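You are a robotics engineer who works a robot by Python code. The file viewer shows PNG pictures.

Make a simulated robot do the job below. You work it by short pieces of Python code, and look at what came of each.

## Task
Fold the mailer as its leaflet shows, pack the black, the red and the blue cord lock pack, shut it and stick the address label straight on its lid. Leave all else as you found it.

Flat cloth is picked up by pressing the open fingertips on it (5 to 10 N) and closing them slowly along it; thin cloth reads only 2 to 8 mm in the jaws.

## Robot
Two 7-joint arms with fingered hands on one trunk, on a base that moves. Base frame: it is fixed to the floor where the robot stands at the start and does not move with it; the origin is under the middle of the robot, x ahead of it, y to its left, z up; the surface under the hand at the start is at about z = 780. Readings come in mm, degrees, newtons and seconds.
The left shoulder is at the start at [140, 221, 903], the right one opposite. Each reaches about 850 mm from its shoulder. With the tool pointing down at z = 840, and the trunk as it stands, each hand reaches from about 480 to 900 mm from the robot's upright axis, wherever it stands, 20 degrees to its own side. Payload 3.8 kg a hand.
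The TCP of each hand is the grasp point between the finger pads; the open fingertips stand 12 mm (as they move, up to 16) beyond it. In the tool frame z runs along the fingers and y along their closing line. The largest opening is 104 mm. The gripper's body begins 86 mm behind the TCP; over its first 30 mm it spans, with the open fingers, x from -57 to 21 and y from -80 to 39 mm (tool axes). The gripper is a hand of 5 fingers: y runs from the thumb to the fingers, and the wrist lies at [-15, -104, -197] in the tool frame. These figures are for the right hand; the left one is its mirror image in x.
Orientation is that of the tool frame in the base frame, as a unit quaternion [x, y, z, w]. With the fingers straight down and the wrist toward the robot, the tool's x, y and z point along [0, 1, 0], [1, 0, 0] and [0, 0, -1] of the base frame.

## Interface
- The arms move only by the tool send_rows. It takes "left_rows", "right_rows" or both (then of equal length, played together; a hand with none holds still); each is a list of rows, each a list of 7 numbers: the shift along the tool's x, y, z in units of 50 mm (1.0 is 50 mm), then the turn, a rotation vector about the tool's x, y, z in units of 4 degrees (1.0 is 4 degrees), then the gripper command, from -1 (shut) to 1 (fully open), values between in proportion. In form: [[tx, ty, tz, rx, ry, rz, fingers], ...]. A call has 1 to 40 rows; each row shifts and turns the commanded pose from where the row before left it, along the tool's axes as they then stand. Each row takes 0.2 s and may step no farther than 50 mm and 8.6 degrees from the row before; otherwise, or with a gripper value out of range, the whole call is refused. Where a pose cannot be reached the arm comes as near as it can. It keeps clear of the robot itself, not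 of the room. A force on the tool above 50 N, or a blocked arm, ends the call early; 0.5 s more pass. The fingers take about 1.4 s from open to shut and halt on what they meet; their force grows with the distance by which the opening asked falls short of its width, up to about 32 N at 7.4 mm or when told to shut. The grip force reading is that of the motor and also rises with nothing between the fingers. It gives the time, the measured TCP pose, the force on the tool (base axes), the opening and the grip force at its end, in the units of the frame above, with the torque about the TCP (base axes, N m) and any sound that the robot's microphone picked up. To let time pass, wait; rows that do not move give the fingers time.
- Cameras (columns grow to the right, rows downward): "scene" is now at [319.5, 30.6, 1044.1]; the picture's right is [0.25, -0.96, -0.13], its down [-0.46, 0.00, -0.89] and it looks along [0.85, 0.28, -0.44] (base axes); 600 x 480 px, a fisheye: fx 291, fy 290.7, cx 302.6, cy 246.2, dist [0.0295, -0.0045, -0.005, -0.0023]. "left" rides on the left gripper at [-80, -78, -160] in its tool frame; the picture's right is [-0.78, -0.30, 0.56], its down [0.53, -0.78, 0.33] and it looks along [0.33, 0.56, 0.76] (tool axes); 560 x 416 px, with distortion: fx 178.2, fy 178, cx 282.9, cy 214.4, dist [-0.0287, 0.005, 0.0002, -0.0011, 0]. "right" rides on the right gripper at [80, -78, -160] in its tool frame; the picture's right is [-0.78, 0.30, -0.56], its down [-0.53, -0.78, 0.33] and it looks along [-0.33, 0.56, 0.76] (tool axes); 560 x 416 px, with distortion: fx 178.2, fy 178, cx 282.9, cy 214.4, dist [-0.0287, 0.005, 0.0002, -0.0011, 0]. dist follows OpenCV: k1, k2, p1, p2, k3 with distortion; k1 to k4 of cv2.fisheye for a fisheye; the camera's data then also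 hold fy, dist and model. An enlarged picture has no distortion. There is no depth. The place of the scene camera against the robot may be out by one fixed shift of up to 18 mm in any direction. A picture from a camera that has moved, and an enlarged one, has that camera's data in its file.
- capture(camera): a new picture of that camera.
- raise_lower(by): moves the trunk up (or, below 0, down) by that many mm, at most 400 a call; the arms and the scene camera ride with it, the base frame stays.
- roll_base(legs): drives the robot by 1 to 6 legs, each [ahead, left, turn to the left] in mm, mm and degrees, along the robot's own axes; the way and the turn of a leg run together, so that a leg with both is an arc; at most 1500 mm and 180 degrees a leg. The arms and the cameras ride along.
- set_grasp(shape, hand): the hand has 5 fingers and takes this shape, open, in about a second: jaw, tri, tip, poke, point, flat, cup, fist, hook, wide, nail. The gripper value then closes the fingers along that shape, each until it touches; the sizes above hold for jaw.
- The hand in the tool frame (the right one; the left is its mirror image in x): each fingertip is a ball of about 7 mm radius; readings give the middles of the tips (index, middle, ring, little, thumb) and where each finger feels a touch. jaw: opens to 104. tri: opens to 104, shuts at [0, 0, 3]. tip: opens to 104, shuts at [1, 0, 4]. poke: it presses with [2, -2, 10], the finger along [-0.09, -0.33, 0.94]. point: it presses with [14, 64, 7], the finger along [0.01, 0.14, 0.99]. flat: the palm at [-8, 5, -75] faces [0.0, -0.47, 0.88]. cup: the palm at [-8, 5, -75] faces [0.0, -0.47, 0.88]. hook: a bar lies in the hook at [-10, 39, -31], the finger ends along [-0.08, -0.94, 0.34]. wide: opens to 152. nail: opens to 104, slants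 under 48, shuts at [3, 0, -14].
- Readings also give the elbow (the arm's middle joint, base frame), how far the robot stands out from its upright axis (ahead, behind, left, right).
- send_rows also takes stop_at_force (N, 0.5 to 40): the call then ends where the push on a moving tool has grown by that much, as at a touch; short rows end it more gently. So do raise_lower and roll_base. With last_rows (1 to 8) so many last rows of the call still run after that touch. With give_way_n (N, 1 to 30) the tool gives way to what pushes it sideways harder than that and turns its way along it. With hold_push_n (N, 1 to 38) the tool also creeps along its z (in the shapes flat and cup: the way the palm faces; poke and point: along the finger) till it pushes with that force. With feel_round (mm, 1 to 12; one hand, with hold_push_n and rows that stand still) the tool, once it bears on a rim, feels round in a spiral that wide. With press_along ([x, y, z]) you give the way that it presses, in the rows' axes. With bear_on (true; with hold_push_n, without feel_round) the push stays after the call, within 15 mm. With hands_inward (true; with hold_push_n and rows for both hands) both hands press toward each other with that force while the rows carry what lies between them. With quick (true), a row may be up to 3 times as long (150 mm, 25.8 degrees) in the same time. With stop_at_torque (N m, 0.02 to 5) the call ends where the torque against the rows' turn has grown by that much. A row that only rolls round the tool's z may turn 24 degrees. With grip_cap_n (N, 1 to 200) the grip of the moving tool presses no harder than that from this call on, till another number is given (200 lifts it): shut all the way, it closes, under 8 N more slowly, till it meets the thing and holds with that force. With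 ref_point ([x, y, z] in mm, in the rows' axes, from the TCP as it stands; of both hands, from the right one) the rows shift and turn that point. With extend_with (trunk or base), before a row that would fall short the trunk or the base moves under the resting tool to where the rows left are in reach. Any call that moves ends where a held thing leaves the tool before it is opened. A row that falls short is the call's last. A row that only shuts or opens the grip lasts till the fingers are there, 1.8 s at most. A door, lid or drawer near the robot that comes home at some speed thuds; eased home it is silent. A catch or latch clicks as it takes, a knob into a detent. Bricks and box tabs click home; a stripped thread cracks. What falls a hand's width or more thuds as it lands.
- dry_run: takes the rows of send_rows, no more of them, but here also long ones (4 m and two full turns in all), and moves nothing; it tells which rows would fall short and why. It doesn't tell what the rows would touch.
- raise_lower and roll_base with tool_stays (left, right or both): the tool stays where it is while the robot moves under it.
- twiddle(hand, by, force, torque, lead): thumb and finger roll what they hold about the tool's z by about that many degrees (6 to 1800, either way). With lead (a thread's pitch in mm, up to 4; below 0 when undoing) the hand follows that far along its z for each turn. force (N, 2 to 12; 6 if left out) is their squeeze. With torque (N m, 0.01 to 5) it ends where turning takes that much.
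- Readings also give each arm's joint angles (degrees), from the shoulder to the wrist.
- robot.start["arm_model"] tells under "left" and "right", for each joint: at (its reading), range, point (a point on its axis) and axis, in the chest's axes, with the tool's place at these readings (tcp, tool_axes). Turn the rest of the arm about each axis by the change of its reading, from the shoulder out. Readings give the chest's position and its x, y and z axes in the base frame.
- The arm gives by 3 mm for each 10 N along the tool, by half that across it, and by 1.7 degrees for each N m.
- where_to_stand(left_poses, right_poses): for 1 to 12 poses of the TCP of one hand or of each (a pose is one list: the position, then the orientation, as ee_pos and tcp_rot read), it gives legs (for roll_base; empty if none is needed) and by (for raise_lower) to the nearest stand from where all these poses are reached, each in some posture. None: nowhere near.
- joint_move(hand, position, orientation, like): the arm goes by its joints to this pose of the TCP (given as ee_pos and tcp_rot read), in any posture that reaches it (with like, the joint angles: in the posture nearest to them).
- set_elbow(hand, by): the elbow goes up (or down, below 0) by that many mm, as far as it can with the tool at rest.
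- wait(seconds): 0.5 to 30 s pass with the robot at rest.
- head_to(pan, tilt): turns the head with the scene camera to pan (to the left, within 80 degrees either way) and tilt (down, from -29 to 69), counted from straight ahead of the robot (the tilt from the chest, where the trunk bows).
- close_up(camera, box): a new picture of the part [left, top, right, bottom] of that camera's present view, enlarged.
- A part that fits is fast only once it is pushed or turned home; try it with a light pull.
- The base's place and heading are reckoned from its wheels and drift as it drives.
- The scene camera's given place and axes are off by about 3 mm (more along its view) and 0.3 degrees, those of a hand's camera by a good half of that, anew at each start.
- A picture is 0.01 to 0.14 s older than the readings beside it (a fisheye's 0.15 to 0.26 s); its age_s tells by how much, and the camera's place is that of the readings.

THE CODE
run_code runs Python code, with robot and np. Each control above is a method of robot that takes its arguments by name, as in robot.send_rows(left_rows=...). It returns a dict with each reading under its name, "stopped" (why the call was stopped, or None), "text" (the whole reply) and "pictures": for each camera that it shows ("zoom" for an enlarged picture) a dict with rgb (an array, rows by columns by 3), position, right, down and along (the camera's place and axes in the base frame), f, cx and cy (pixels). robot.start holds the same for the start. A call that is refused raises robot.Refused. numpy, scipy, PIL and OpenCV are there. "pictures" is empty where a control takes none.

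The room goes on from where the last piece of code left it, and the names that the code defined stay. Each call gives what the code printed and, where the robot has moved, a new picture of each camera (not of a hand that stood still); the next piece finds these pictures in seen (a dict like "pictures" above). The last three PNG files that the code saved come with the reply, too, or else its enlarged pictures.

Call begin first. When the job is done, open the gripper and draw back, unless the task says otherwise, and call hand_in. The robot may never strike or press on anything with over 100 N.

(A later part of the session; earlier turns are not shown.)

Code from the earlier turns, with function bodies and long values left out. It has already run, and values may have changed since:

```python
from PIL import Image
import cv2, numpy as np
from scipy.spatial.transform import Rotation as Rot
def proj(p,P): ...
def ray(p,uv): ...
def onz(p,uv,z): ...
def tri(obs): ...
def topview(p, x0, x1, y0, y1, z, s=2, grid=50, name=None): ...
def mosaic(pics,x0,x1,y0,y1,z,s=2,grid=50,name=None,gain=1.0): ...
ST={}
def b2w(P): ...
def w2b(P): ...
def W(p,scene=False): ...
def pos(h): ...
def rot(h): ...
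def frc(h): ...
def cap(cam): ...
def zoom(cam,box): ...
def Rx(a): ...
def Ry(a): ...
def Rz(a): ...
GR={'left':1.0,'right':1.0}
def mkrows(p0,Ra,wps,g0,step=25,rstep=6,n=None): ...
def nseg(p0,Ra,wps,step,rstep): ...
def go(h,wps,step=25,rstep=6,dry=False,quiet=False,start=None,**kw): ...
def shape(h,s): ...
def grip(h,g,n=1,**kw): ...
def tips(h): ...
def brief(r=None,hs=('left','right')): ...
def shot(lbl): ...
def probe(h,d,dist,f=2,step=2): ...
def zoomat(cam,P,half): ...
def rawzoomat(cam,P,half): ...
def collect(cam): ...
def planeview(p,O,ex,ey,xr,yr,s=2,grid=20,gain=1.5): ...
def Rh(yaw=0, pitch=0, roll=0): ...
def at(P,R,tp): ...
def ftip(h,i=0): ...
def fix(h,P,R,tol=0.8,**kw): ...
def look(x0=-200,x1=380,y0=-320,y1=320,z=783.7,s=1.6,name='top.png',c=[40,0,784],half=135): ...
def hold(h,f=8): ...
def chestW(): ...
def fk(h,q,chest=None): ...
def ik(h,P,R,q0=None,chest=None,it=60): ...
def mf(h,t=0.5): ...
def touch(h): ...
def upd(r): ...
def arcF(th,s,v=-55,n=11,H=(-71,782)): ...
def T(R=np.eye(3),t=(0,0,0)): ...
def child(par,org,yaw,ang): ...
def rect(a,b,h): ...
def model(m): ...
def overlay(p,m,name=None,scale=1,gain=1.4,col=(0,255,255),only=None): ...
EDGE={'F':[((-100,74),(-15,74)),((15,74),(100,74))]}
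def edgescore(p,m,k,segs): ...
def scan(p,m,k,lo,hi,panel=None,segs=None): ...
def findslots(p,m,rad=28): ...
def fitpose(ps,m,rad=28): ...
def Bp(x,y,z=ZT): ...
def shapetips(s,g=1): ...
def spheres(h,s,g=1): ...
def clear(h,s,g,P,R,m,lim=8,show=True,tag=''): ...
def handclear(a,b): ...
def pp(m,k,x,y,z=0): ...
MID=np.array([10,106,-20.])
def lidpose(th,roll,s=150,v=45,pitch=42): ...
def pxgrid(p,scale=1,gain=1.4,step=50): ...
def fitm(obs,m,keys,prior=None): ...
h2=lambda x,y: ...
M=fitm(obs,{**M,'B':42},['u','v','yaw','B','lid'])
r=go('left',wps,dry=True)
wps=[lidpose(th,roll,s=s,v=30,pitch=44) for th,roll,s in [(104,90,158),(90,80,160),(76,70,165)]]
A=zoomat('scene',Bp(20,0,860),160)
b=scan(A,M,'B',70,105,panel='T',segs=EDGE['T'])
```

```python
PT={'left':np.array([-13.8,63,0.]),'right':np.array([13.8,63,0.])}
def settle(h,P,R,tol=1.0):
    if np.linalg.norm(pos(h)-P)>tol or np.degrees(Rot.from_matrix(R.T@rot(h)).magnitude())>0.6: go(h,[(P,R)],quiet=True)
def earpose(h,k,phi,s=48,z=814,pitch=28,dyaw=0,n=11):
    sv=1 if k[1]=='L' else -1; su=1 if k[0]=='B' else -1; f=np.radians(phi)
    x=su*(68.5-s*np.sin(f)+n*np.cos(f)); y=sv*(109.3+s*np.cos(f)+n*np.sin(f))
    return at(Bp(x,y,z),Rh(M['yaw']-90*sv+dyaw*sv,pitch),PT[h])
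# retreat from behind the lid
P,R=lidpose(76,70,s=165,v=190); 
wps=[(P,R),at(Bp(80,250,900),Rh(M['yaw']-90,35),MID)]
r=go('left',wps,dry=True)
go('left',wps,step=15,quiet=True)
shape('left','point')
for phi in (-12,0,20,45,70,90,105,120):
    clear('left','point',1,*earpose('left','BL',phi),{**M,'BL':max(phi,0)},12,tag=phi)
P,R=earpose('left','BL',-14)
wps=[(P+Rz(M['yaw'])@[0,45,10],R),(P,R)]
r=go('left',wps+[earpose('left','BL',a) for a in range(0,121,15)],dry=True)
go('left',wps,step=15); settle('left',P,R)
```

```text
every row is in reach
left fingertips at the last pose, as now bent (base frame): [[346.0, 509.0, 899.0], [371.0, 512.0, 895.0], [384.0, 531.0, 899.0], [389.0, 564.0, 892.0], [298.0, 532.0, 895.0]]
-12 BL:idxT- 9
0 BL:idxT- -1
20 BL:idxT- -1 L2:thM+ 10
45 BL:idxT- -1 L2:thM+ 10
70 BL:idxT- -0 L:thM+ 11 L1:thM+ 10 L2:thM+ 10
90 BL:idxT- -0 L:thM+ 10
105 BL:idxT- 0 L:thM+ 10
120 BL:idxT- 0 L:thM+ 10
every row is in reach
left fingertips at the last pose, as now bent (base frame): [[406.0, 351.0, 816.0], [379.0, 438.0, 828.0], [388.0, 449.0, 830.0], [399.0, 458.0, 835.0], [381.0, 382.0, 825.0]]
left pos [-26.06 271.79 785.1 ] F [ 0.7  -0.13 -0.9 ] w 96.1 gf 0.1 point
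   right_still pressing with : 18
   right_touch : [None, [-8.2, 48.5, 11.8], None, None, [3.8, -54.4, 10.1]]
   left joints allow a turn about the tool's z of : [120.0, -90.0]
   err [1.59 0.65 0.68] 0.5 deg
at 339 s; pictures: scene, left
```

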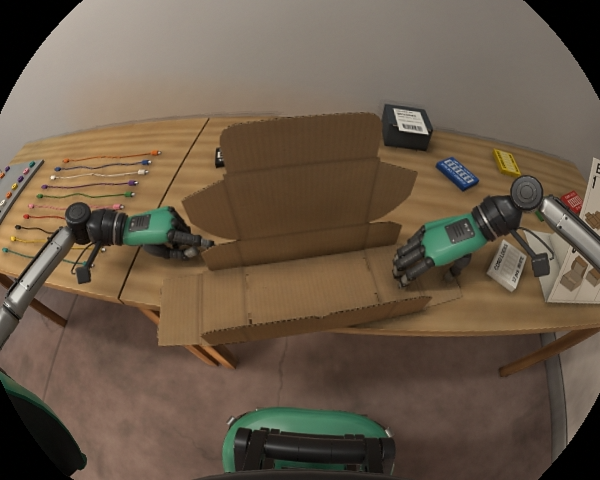

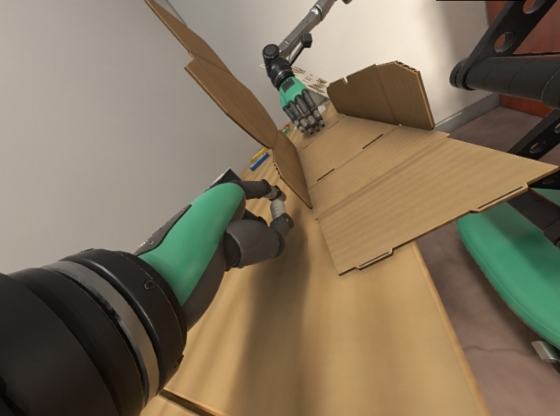

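```python
go('left',[earpose('left','BL',a) for a in (0,15,30,45,60)],step=4,stop_at_force=6); print(touch('left'),mf('left'))
A=zoomat('scene',Bp(20,60,830),110); fitpose([A],M,rad=15); overlay(A,{**M,'BL':60},'a.png',2);
```

```text
left pos [-81.89 247.16 784.5 ] F [0.85 0.98 0.  ] w 0.0 gf 0.0 point
   left_touch : [[-19.5, 68.3, 4.4], None, None, None, None]
   right_still pressing with : 18
   right_touch : [None, [-9.4, 49.4, 12.5], None, None, [3.5, -54.8, 9.8]]
   left joints allow a turn about the tool's z of : [130.0, -50.0]
   err [-0.09  0.11  0.08] 0.2 deg
[[-86.1, 182.0, 812.8], None, None, None, None] [0.41 0.9  0.14]
slots found: [(1, array([-20.6 , -51.68]))]
at 345 s; pictures: scene, left, a.png
```

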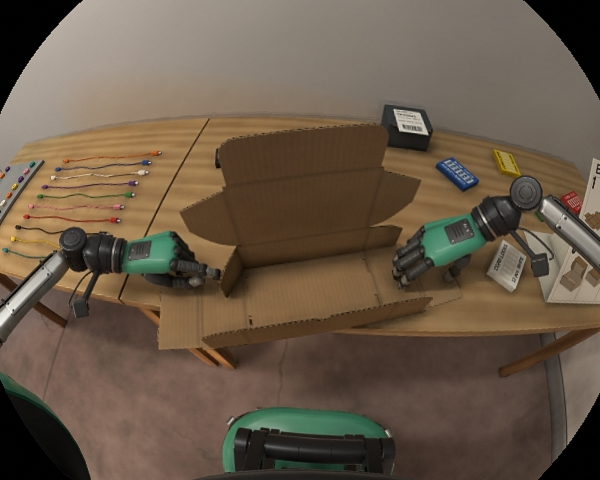

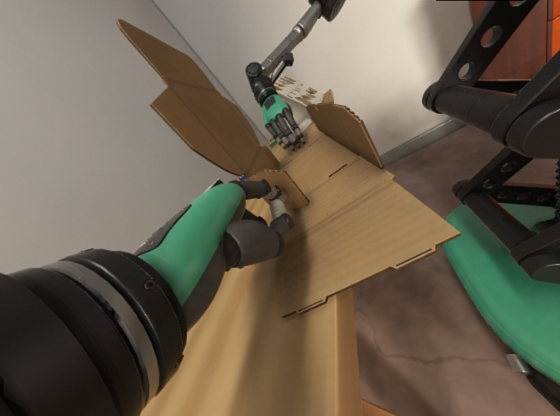

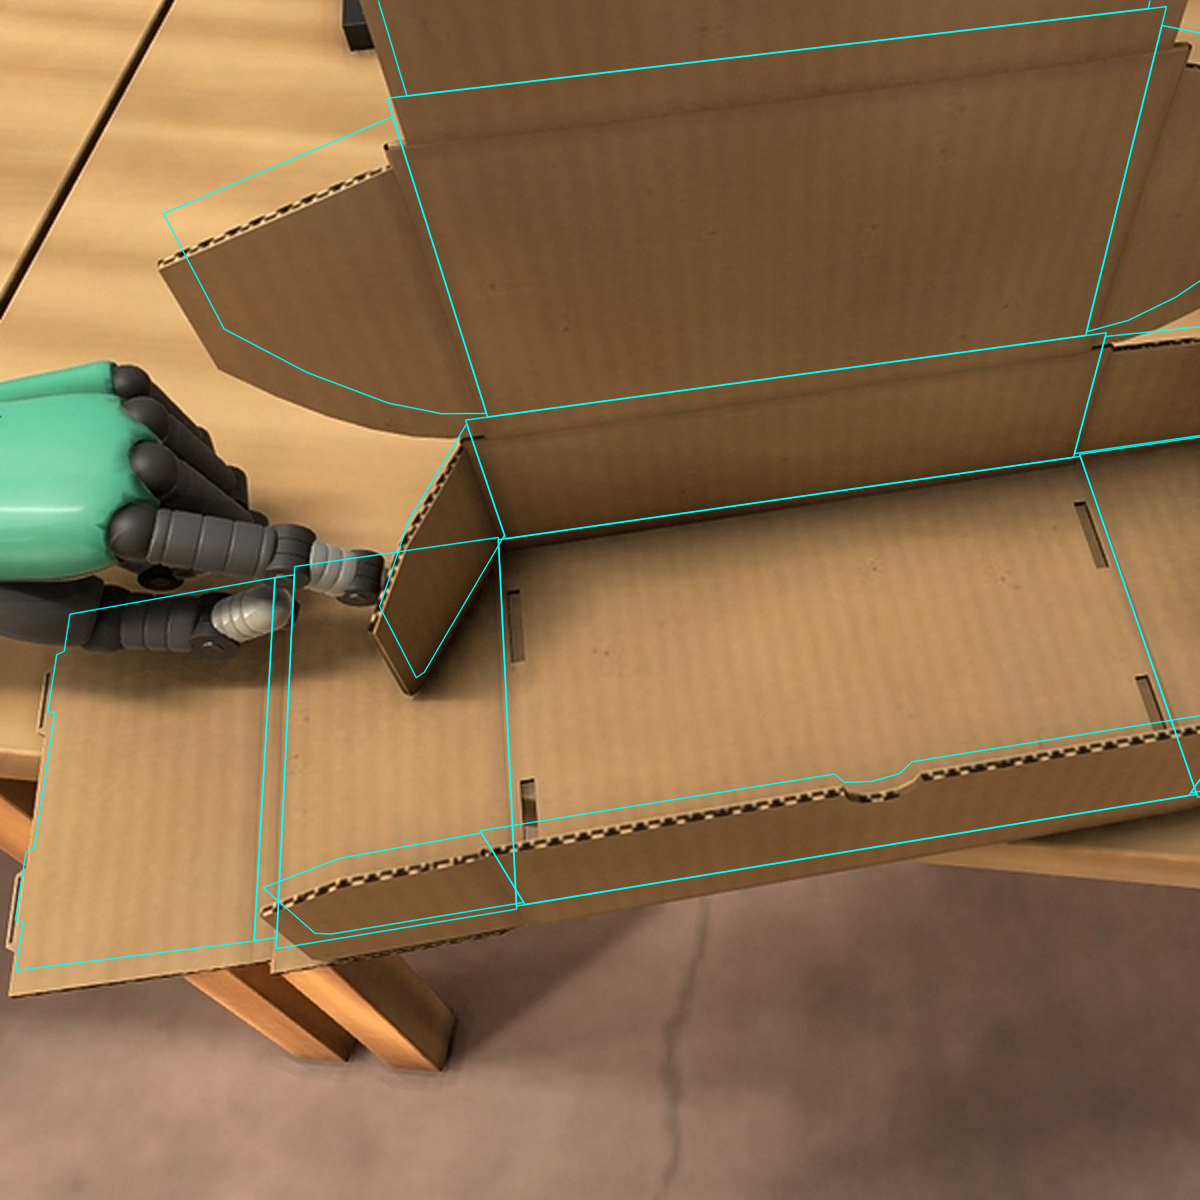

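```python
obs=[(A,h2(516,626),'base',(36,106.2)),(A,h2(1091,535),'base',(36,-106.2)),(A,h2(11,993),'L2',(-63,73))]
M=fitm(obs,M,['u','v','yaw'])
go('left',[earpose('left','BL',a) for a in (75,90,105,120)],step=4,stop_at_force=6); print(touch('left'),mf('left',5))
A1=zoomat('scene',Bp(20,60,830),110)
go('left',[earpose('left','BL',a) for a in (105,90,70)],step=6,quiet=True); upd(robot.wait(seconds=2))
A=zoomat('scene',Bp(20,60,830),110); fitpose([A],M,rad=15)
def earang(p,k,lo=50,hi=135):
    sg=1 if k in('FL','BR') else -1
    return scan(p,M,k,lo,hi,segs=[((-sg*71.5,10),(-sg*70,38)),((-sg*69,41),(-sg*57,62))])
print(earang(A1,'BL'),earang(A,'BL')); M['BL']=earang(A,'BL')
overlay(A,M,'a.png',2);
```

```text
{'u': np.float64(-82.9), 'v': np.float64(42.7), 'yaw': np.float64(14.5)} res [0.2 0.7 0.5]
left pos [-87.3  196.68 783.7 ] F [-0.03  0.54 -0.3 ] w 0.0 gf 0.0 point
   left_touch : [[-9.7, 68.8, 6.2], None, None, None, None]
   right_still pressing with : 18
   right_touch : [None, [-8.4, 48.0, 12.0], None, None, [4.7, -53.4, 11.3]]
   left joints allow a turn about the tool's z of : [150.0, -80.0]
   err [-0.83 -0.5  -0.72] 0.4 deg
[[-80.8, 132.5, 810.2], None, None, None, None] [-0.44  0.52  0.07]
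slots found: [(1, array([-20.33, -51.46]))]
76.5 93.0
at 358 s; pictures: scene, left, a.png
```

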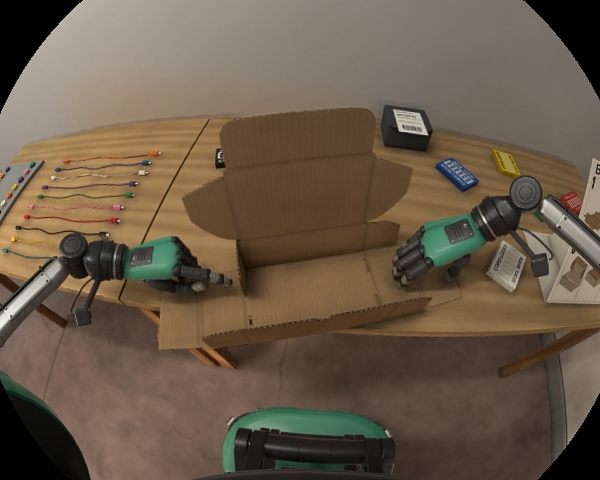

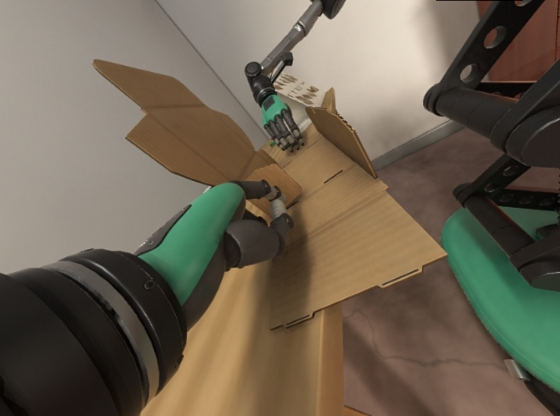

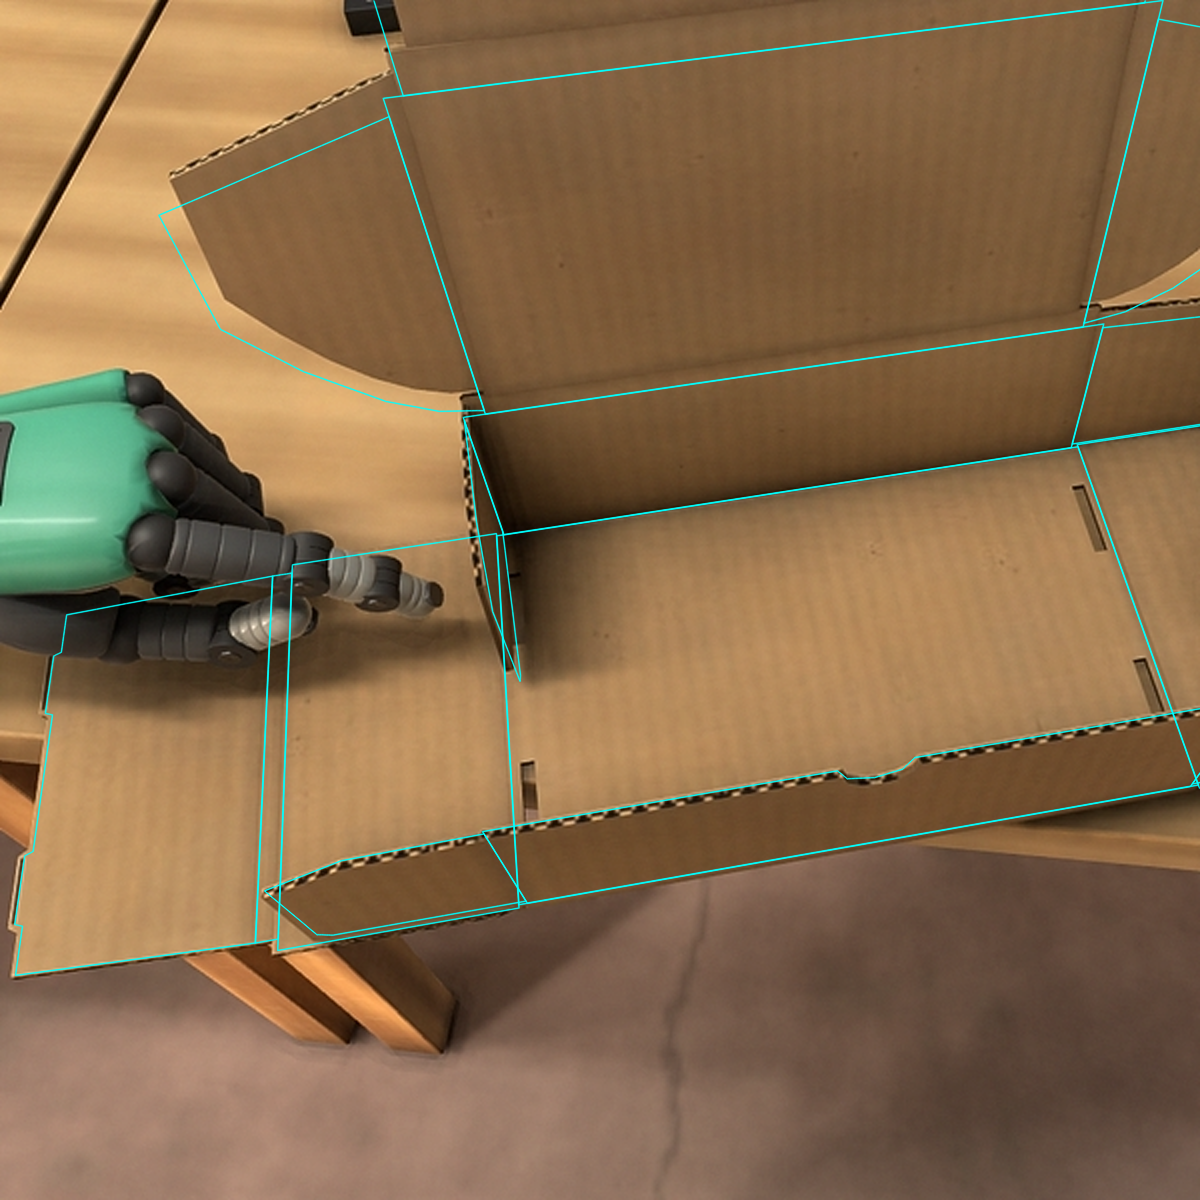

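```python
def walls():
    A=zoomat('scene',Bp(20,0,880),160)
    return A,scan(A,M,'B',65,105,panel='T',segs=EDGE['T']),scan(A,M,'B',65,105,panel='BR',segs=[((-72,5),(-70,38))]),scan(A,M,'F',70,105)
for i in range(4):
    A,*w=walls(); print(ST['t'],w); upd(robot.wait(seconds=8))
M['B']=w[0]; overlay(A,M,'a.png',2);
```

```text
358.0 [np.float64(84.5), np.float64(84.0), np.float64(73.0)]
366.0 [np.float64(84.5), np.float64(84.0), np.float64(89.5)]
374.0 [np.float64(84.5), np.float64(84.0), np.float64(89.0)]
382.0 [np.float64(84.5), np.float64(84.0), np.float64(89.5)]
at 390 s; pictures: scene, a.png
```

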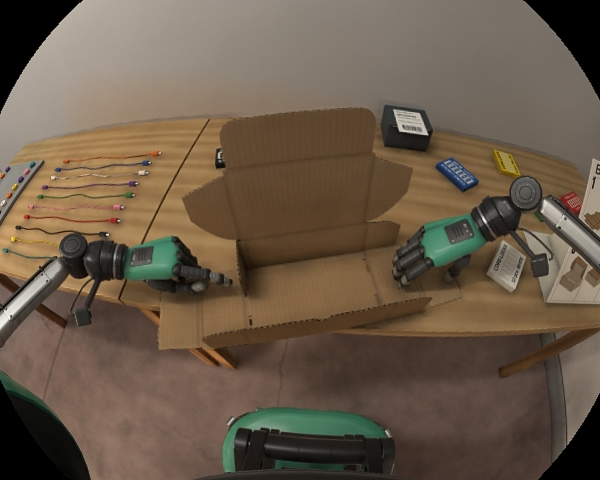

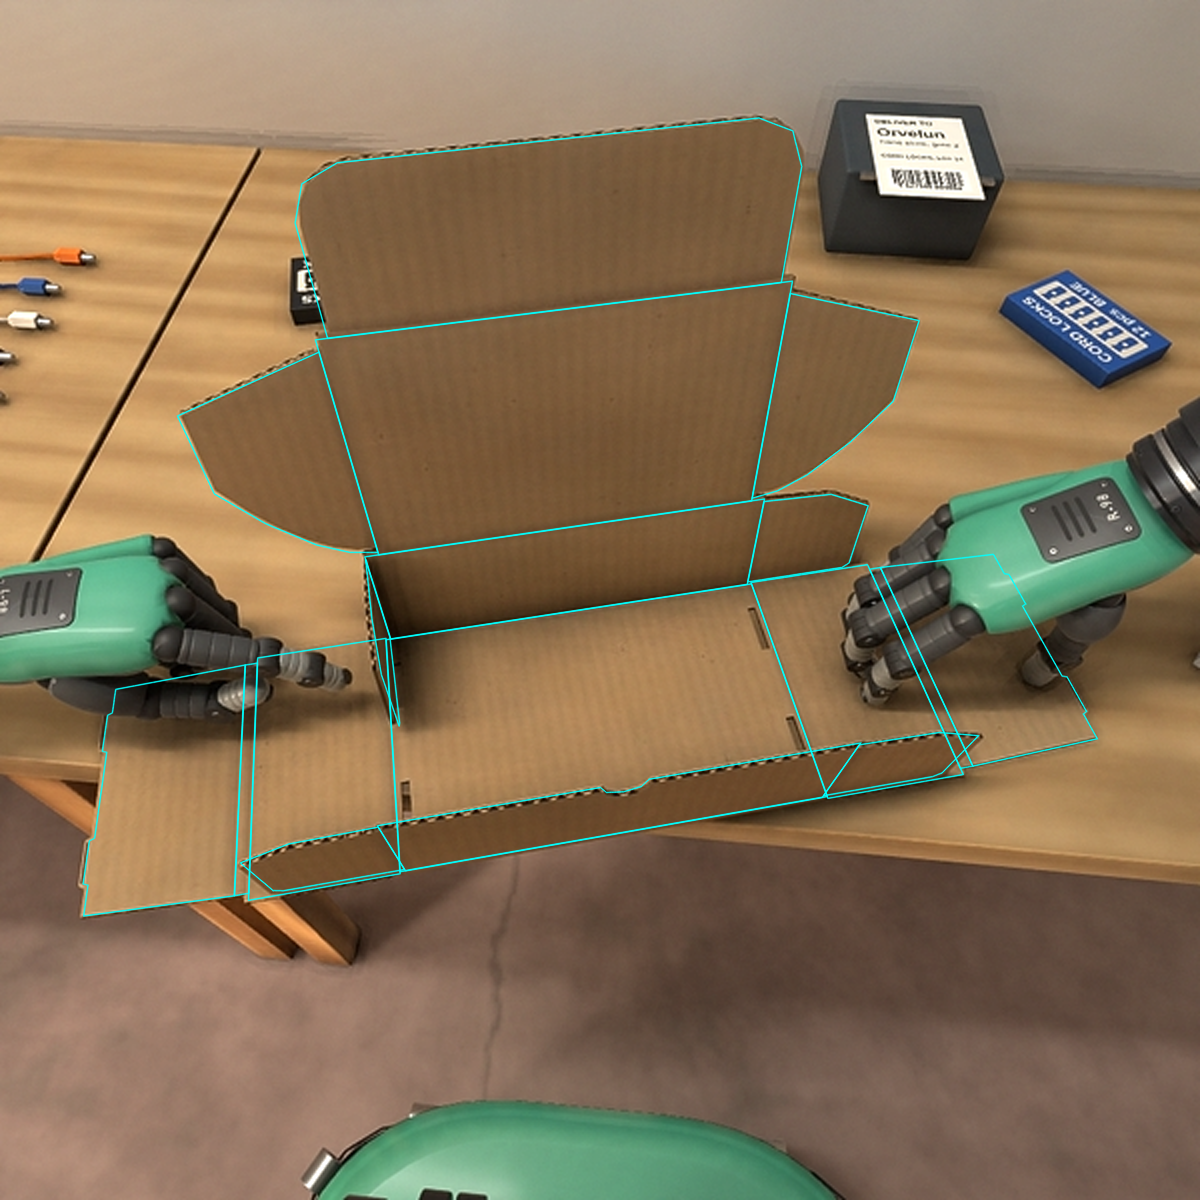

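```python
M['BL']=91; M['B']=84.5; M['F']=89
for phi in (-14,0,20,45,70,90,105,120):
    clear('left','point',1,*earpose('left','FL',phi),{**M,'FL':max(phi,0)},10,tag=phi)
P,R=earpose('left','FL',-14)
wps=[at(Bp(25,215,822),R,PT['left']),at(Bp(-92,215,822),R,PT['left']),(P,R)]
r=go('left',wps+[earpose('left','FL',a) for a in range(0,121,15)],dry=True)
if 'every row' in r['text']:
    go('left',wps,step=15,quiet=True); settle('left',P,R)
    go('left',[earpose('left','FL',a) for a in (0,15,30,45,60)],step=4,stop_at_force=6); print(touch('left'),mf('left'))
    A=zoomat('scene',Bp(0,40,830),120); overlay(A,{**M,'FL':60},'a.png',2);
```

```text
-14 FL:idxP- 8
0 FL:idxM- -3
20 FL:idxT- -0
45 FL:idxT- -0
70 FL:idxT- -0
90 FL:idxT- -0
105 FL:idxT- -0
120 FL:idxT- 0
every row is in reach
left fingertips at the last pose, as now bent (base frame): [[364.0, 325.0, 813.0], [336.0, 412.0, 832.0], [345.0, 423.0, 834.0], [355.0, 432.0, 838.0], [339.0, 357.0, 822.0]]
left pos [-150.02  230.2   781.3 ] F [-1.8   1.55  0.4 ] w 0.3 gf 0.0 point
   left_touch : [[-10.1, 68.8, 5.4], None, None, None, None]
   right_still pressing with : 18
   right_touch : [None, None, None, None, [4.3, -54.5, 10.4]]
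   left joints allow a turn about the tool's z of : [140.0, -50.0]
   err [ 0.6   0.03 -3.12] 0.2 deg
[[-144.2, 166.4, 809.0], None, None, None, None] [-1.24  1.43 -0.53]
at 400 s; pictures: scene, left, a.png
```

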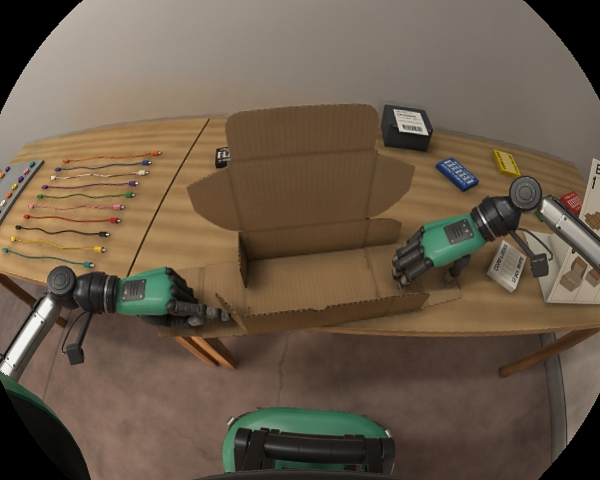

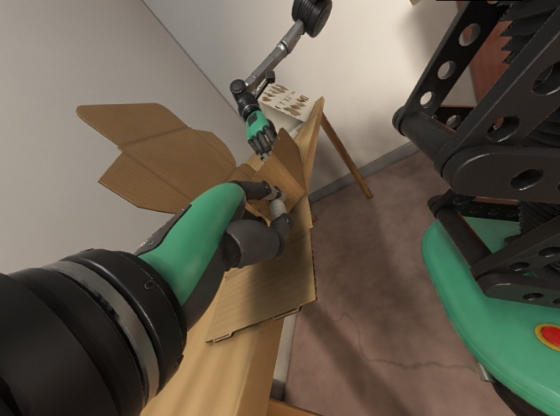

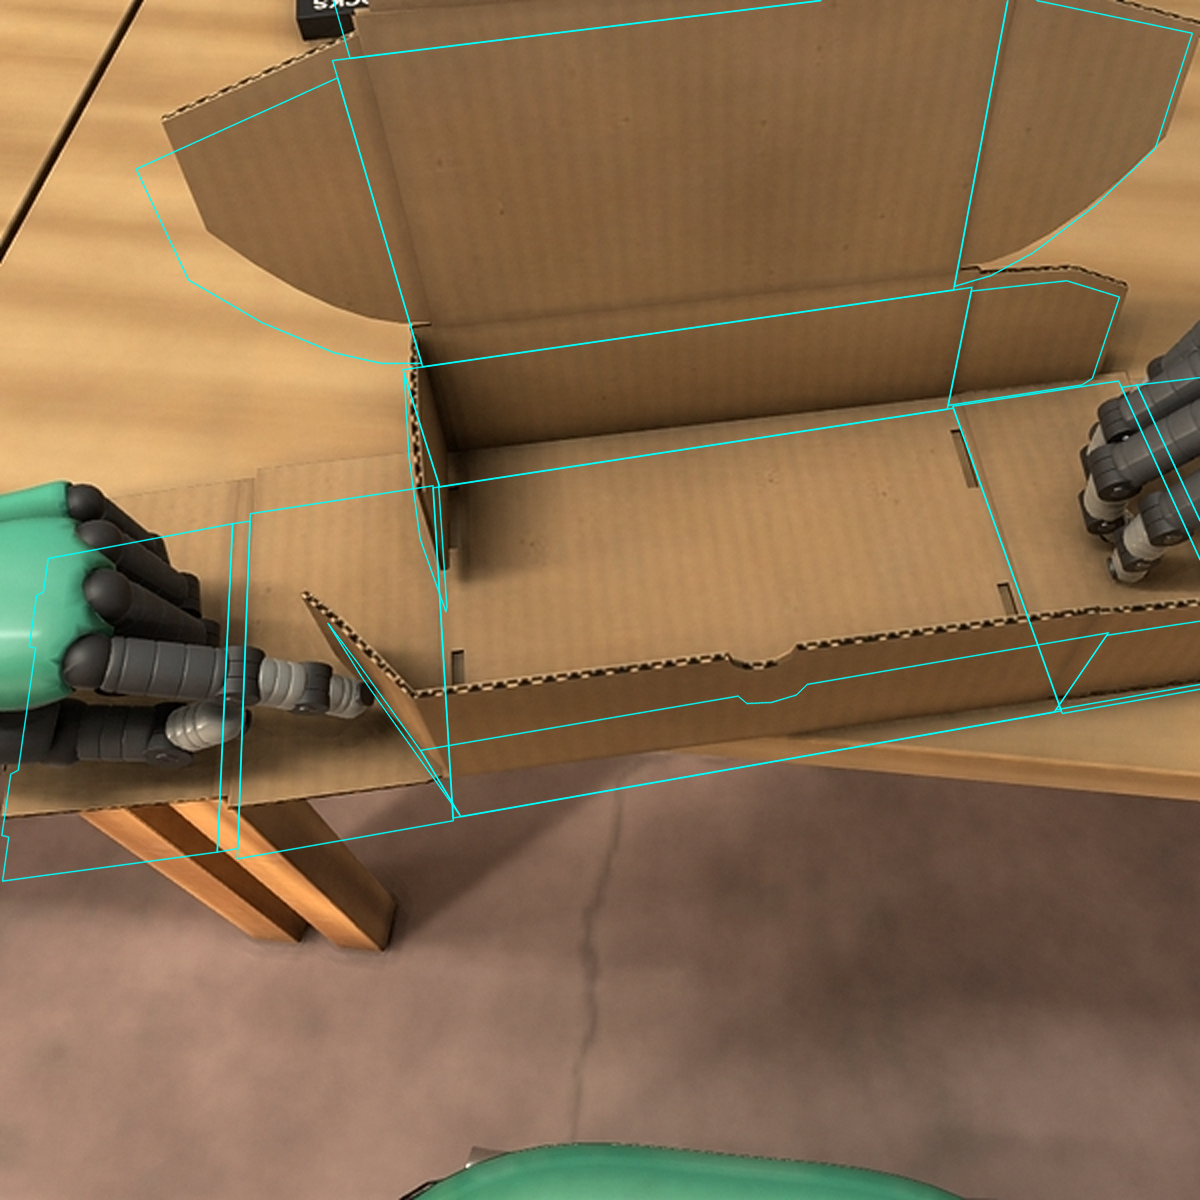

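```python
obs=[(A,h2(964,458),'base',(36,-106.2)),(A,h2(258,468),'L',(69.5,75)),(A,h2(230,806),'L',(-69.5,75)),(A,h2(458,651),'base',(-21.7,106.2))]
M=fitm(obs,M,['u','v','yaw'])
go('left',[earpose('left','FL',a,s=s,z=816) for a,s in ((60,42),(75,46),(90,48),(105,48),(120,48))],step=4,stop_at_force=6); print(touch('left'),mf('left',5))
go('left',[earpose('left','FL',a,z=816) for a in (105,90,70)],step=6,quiet=True); upd(robot.wait(seconds=1))
A=zoomat('scene',Bp(0,20,830),120); fitpose([A],M,rad=15)
M['FL']=earang(A,'FL',75,115); print(M['FL'],walls()[1:])
overlay(A,M,'a.png',2);
```

```text
{'u': np.float64(-71.7), 'v': np.float64(45.2), 'yaw': np.float64(12.0)} res [1.  1.8 1.2 0.6]
left pos [-108.57  190.38  787.9 ] F [ 0.28  1.49 -0.1 ] w 0.3 gf 0.0 point
   left_touch : [[-18.5, 68.5, 4.8], None, None, None, None]
   right_still pressing with : 18
   right_touch : [None, [-8.4, 47.3, 12.1], None, None, [4.1, -53.0, 10.1]]
   left joints allow a turn about the tool's z of : [150.0, -40.0]
   err [ 1.87 -0.4   1.48] 0.3 deg
[[-113.4, 125.1, 815.6], None, None, None, None] [0.   0.71 0.13]
slots found: [(1, array([-13.05, -52.18]))]
101.5 (np.float64(103.0), np.float64(83.5), np.float64(86.0))
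at 413 s; pictures: scene, left, a.png
```

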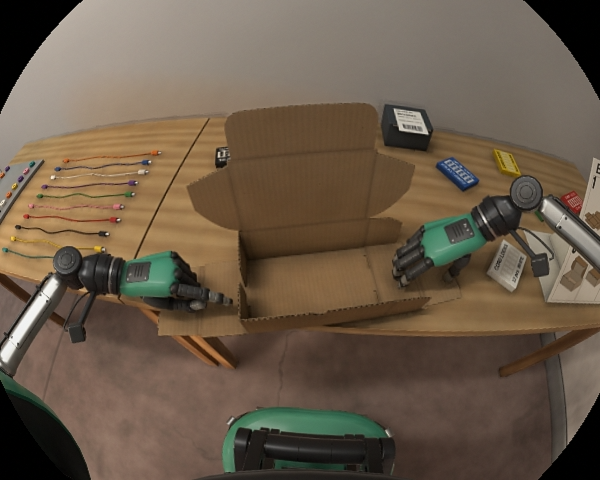

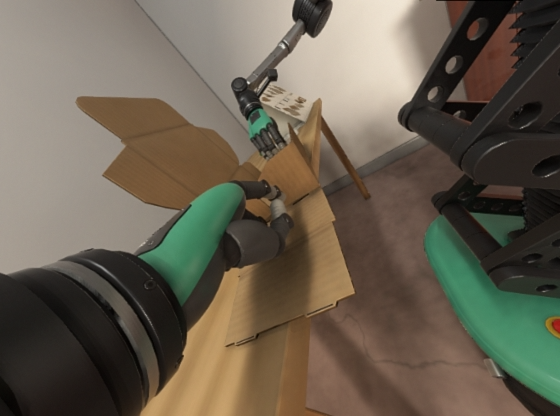

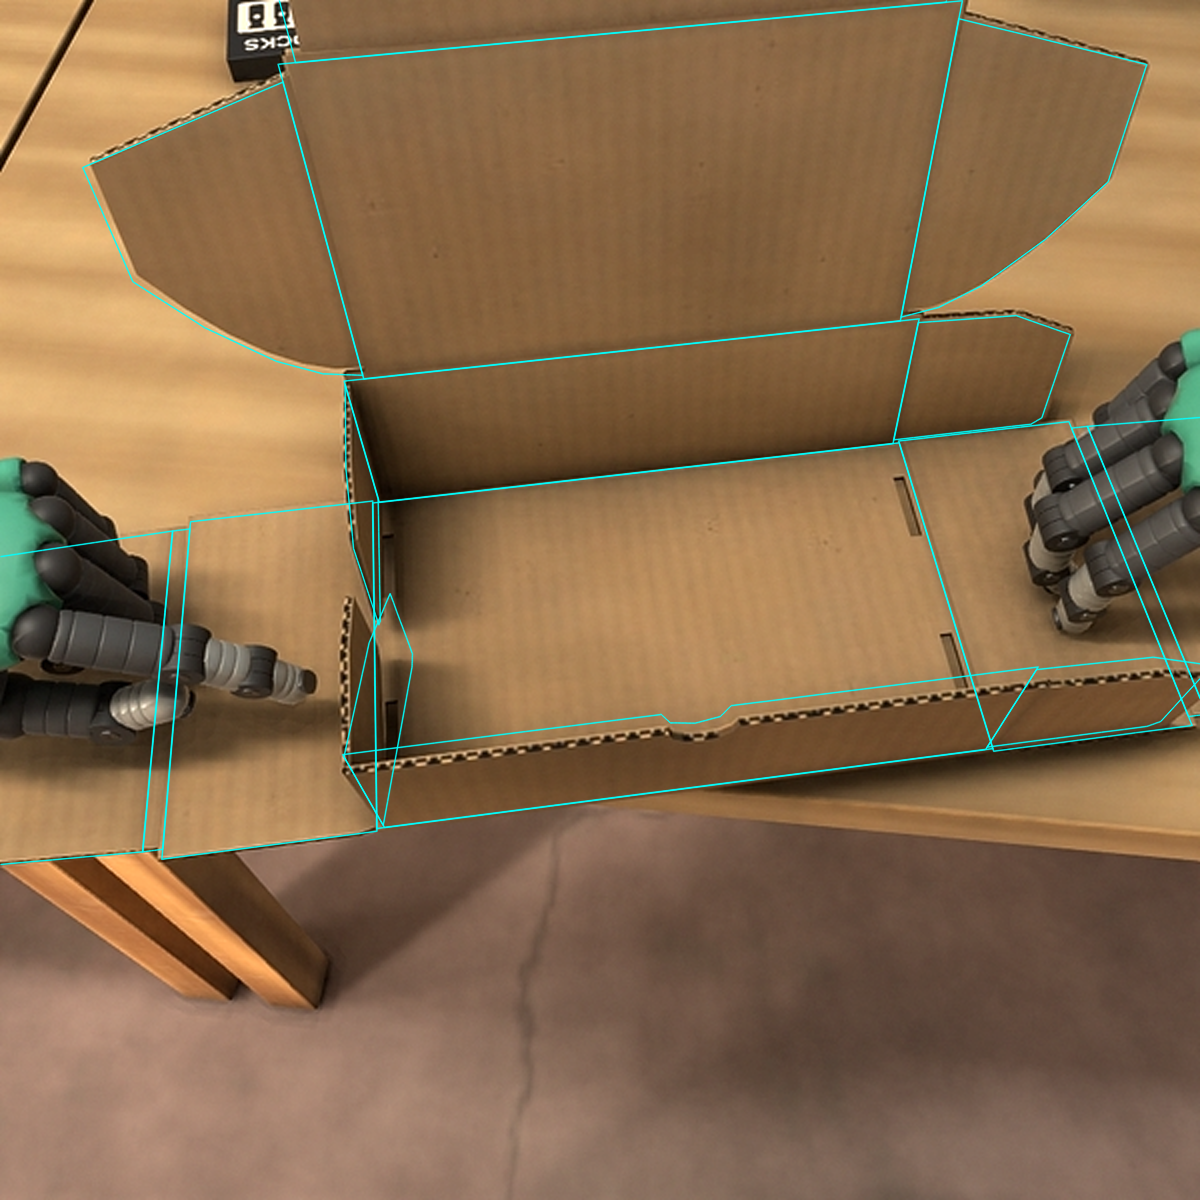

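```python
M.update(FL=87,F=85.5,B=84)
go('left',[(pos('left')+Rz(12)@[0,60,10],None),([-90,330,950],Rh(-60,0))],step=20,quiet=True)
S=cap('scene'); 
go('right',[(pos('right')+[0,0,120],None)],step=15,quiet=True)
Rr=zoomat('right',[-20,-440,900],150) if proj(cap('right'),np.array([-20,-440,900.]))[0]>0 else None
RR=Rh(M['yaw'],0); P=pp(M,'F',10,50,-1.8)
wps=[([-150,-60,930],Rh(50,0),0.2),(P+[0,0,85],RR,-0.2)]
r=go('right',wps,dry=True); go('right',wps,step=20,quiet=True); settle('right',P+[0,0,85],RR)
clear('right','jaw',-0.2,P,RR,M,15)
go('right',[(P,RR)],step=12,stop_at_force=4)
grip('right',-0.75); r=grip('right',-1,grip_cap_n=24); r=grip('right',-1,2); brief(r,('right',))
```

```text
right hand would fall short: row 8, 9, 10, 11, 12, 13, 14, 15, 16 (row 8: joint 4 at its end (1 is at the shoulder); short by 17.0 mm and 6.0 degrees; another posture of the arm reaches the last pose; with extend_with the robot looks for a place from which the rows are in reach)
right fingertips at the last pose, as now bent (base frame): [[412.0, 263.0, 913.0], [419.0, 248.0, 913.0], [428.0, 235.0, 917.0], [435.0, 221.0, 931.0], [332.0, 209.0, 914.0]]
 
right pos [-124.6   -74.82  921.8 ] F [-0.35  0.22  0.  ] w 39.7 gf 0.1 jaw
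   right hand out of reach, approached as far as the arm can : row 1 (row 1: joint 4 at its end (1 is at the shoulder); short by 8.0 mm and 3.0 degrees)
   right joints allow a turn about the tool's z of : [0.0, -200.0]
   err [  21.77 -114.37   88.4 ] 47.7 deg
right pos [-124.64  -74.91  921.8 ] F [0.88 0.76 0.2 ] w 0.1 gf 24.6 jaw
   left_mean force : [-0.34, -0.13, 0.01]
   right_mean force : [-0.02, 0.19, 0.0]
   right joints allow a turn about the tool's z of : [0.0, -200.0]
at 425 s; pictures: scene, right, left
```

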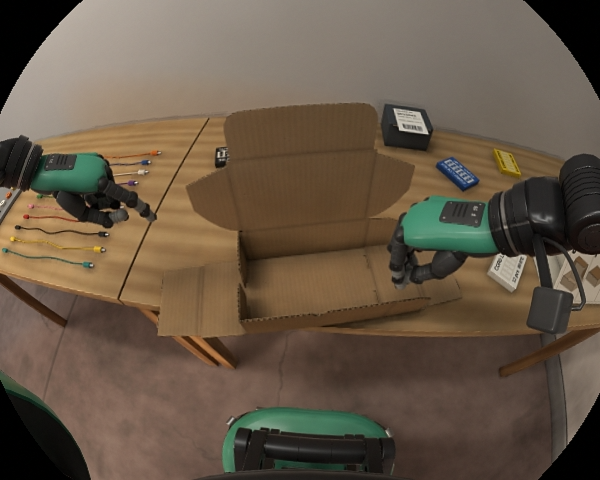

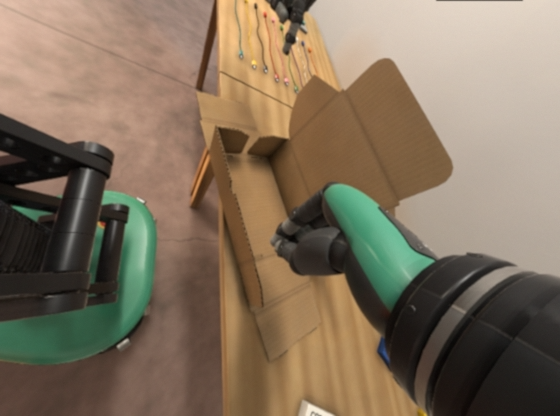

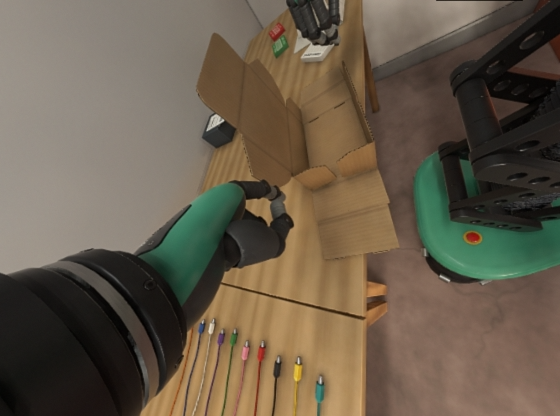

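```python
_go=go
class Short(Exception): pass
def go(h,wps,step=25,rstep=6,dry=False,quiet=False,check=True,**kw):
    if dry or check:
        rows,g=mkrows(pos(h),rot(h),wps,GR[h],max(step,20),max(rstep,5))
        r=robot.dry_run(**{h+'_rows':rows[:40]}); ok='every row is in reach' in r['text']
        if dry: print(r['text'].split('\n')[0]); return ok
        if not ok: raise Short(r['text'].split('\n')[0])
    r=_go(h,wps,step,rstep,False,quiet,**kw)
    if quiet and r.get('stopped'): print('STOPPED',r['stopped'])
    if 'out of reach' in r['text']: brief(r,(h,)); raise Short('fell short')
    return r
grip('right',-0.2); grip('right',-0.2,grip_cap_n=200)
upd(robot.roll_base(legs=[[-60,35,0]])); upd(robot.head_to(pan=0,tilt=42))
A=zoomat('scene',Bp(0,20,830),120); fitpose([A,zoomat('right',Bp(0,0),100),zoomat('left',Bp(0,0),80)],M,rad=15)
RR=Rh(M['yaw'],0); P=pp(M,'F',10,50,-1.8)
go('right',[([-150,0,925],Rh(45,0)),(P+[0,0,80],RR)],step=20,quiet=True); settle('right',P+[0,0,80],RR)
go('right',[(P,RR)],step=12,stop_at_force=4)
grip('right',-0.75); r=grip('right',-1,grip_cap_n=24); r=grip('right',-1,2); brief(r,('right',))
```

```text
pose [-72.96  44.56  11.6 ] slots [0, 1, 3] res 0.9
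right pos [-148.42   39.86  833.7 ] F [-0.25 -0.13 -0.6 ] w 39.9 gf 0.1 jaw
   right joints allow a turn about the tool's z of : [80.0, -250.0]
   err [-0.71  0.39  0.3 ] 0.4 deg
right pos [-148.52   39.89  833.5 ] F [ 0.32  0.32 -0.2 ] w 0.0 gf 24.2 jaw
   left_mean force : [-0.2, 0.18, -0.44]
   right_mean force : [0.36, -0.14, -0.16]
   right_touch : [[9.4, 3.0, 4.4], [-9.9, 1.0, 4.1], [-26.9, -1.2, 0.0], None, [3.1, -1.3, 1.9]]
   right joints allow a turn about the tool's z of : [80.0, -250.0]
at 438 s; pictures: scene, right, left, 482_zoom.png, 484_zoom.png, 486_zoom.png
```

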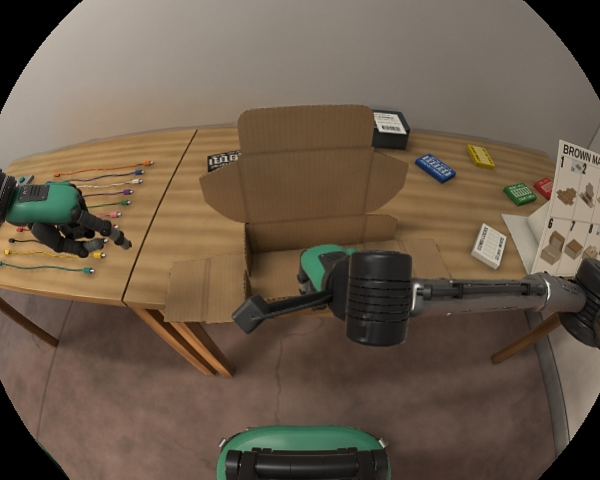

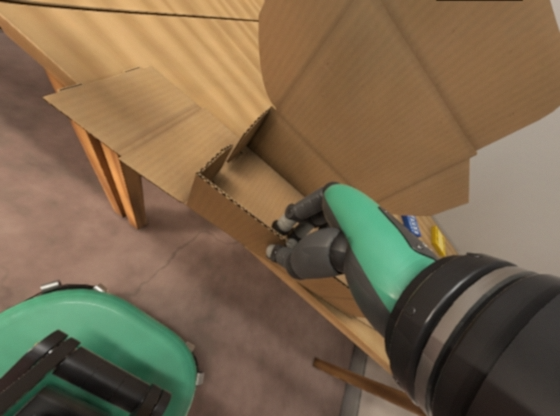

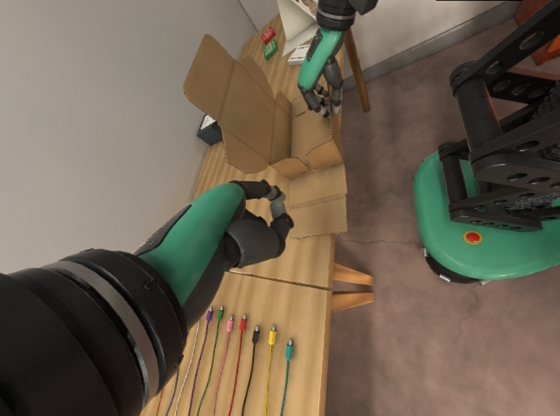

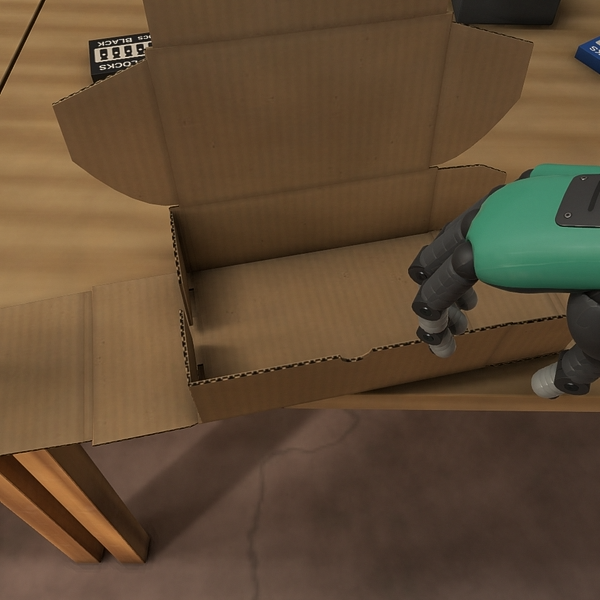

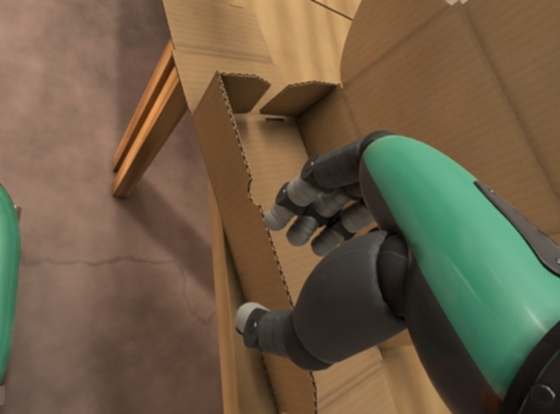

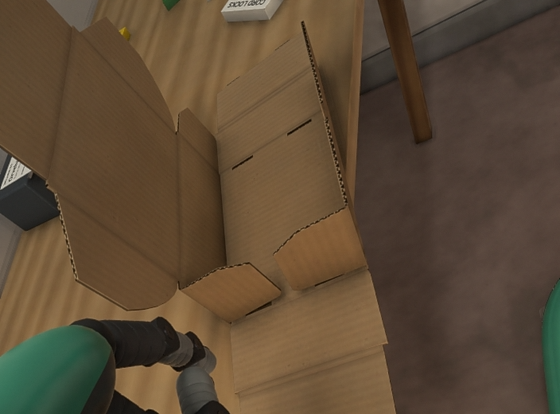

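```python
go('right',[([-170,80,834],Rh(-1,0)),([-165,80,833.5],Rh(-1,0))],step=3,rstep=1.5)
grip('right',-0.8); grip('right',-0.2); grip('right',-0.2,grip_cap_n=200)
go('right',[(pos('right')+[0,0,75],None),([-130,0,925],Rh(50,0)),([-90,-120,925],Rh(70,10))],step=20,quiet=True)
M.update(u=-91,v=69,yaw=0)
A=zoomat('scene',Bp(0,0,830),130); fitpose([A,zoomat('right',Bp(0,0),100),zoomat('left',Bp(0,0),80)],M,rad=15)
print(walls()[1:]); overlay(A,M,'a.png',2);
S=zoomat('scene',[-40,-440,880],70); Image.fromarray(pxgrid(S,1)).save('b.png')
S2=zoomat('left',[-40,-440,880],50); Image.fromarray(pxgrid(S2,1)).save('c.png')
```

```text
right pos [-165.02   79.95  834.2 ] F [ 0.   -0.63  2.1 ] w 0.0 gf 24.0 jaw
   right_touch : [[8.8, 3.1, 3.5], [-10.5, 0.5, 2.9], [-27.5, -2.0, 0.6], None, [0.1, -0.9, 3.6]]
   right joints allow a turn about the tool's z of : [70.0, -260.0]
   err [-0.02 -0.05  0.7 ] 0.2 deg
pose [-93.47  61.51  -6.84] slots [0, 2, 0] res 0.5
(np.float64(104.0), np.float64(87.0), np.float64(87.0))
at 449 s; pictures: scene, right, a.png, b.png, c.png
```

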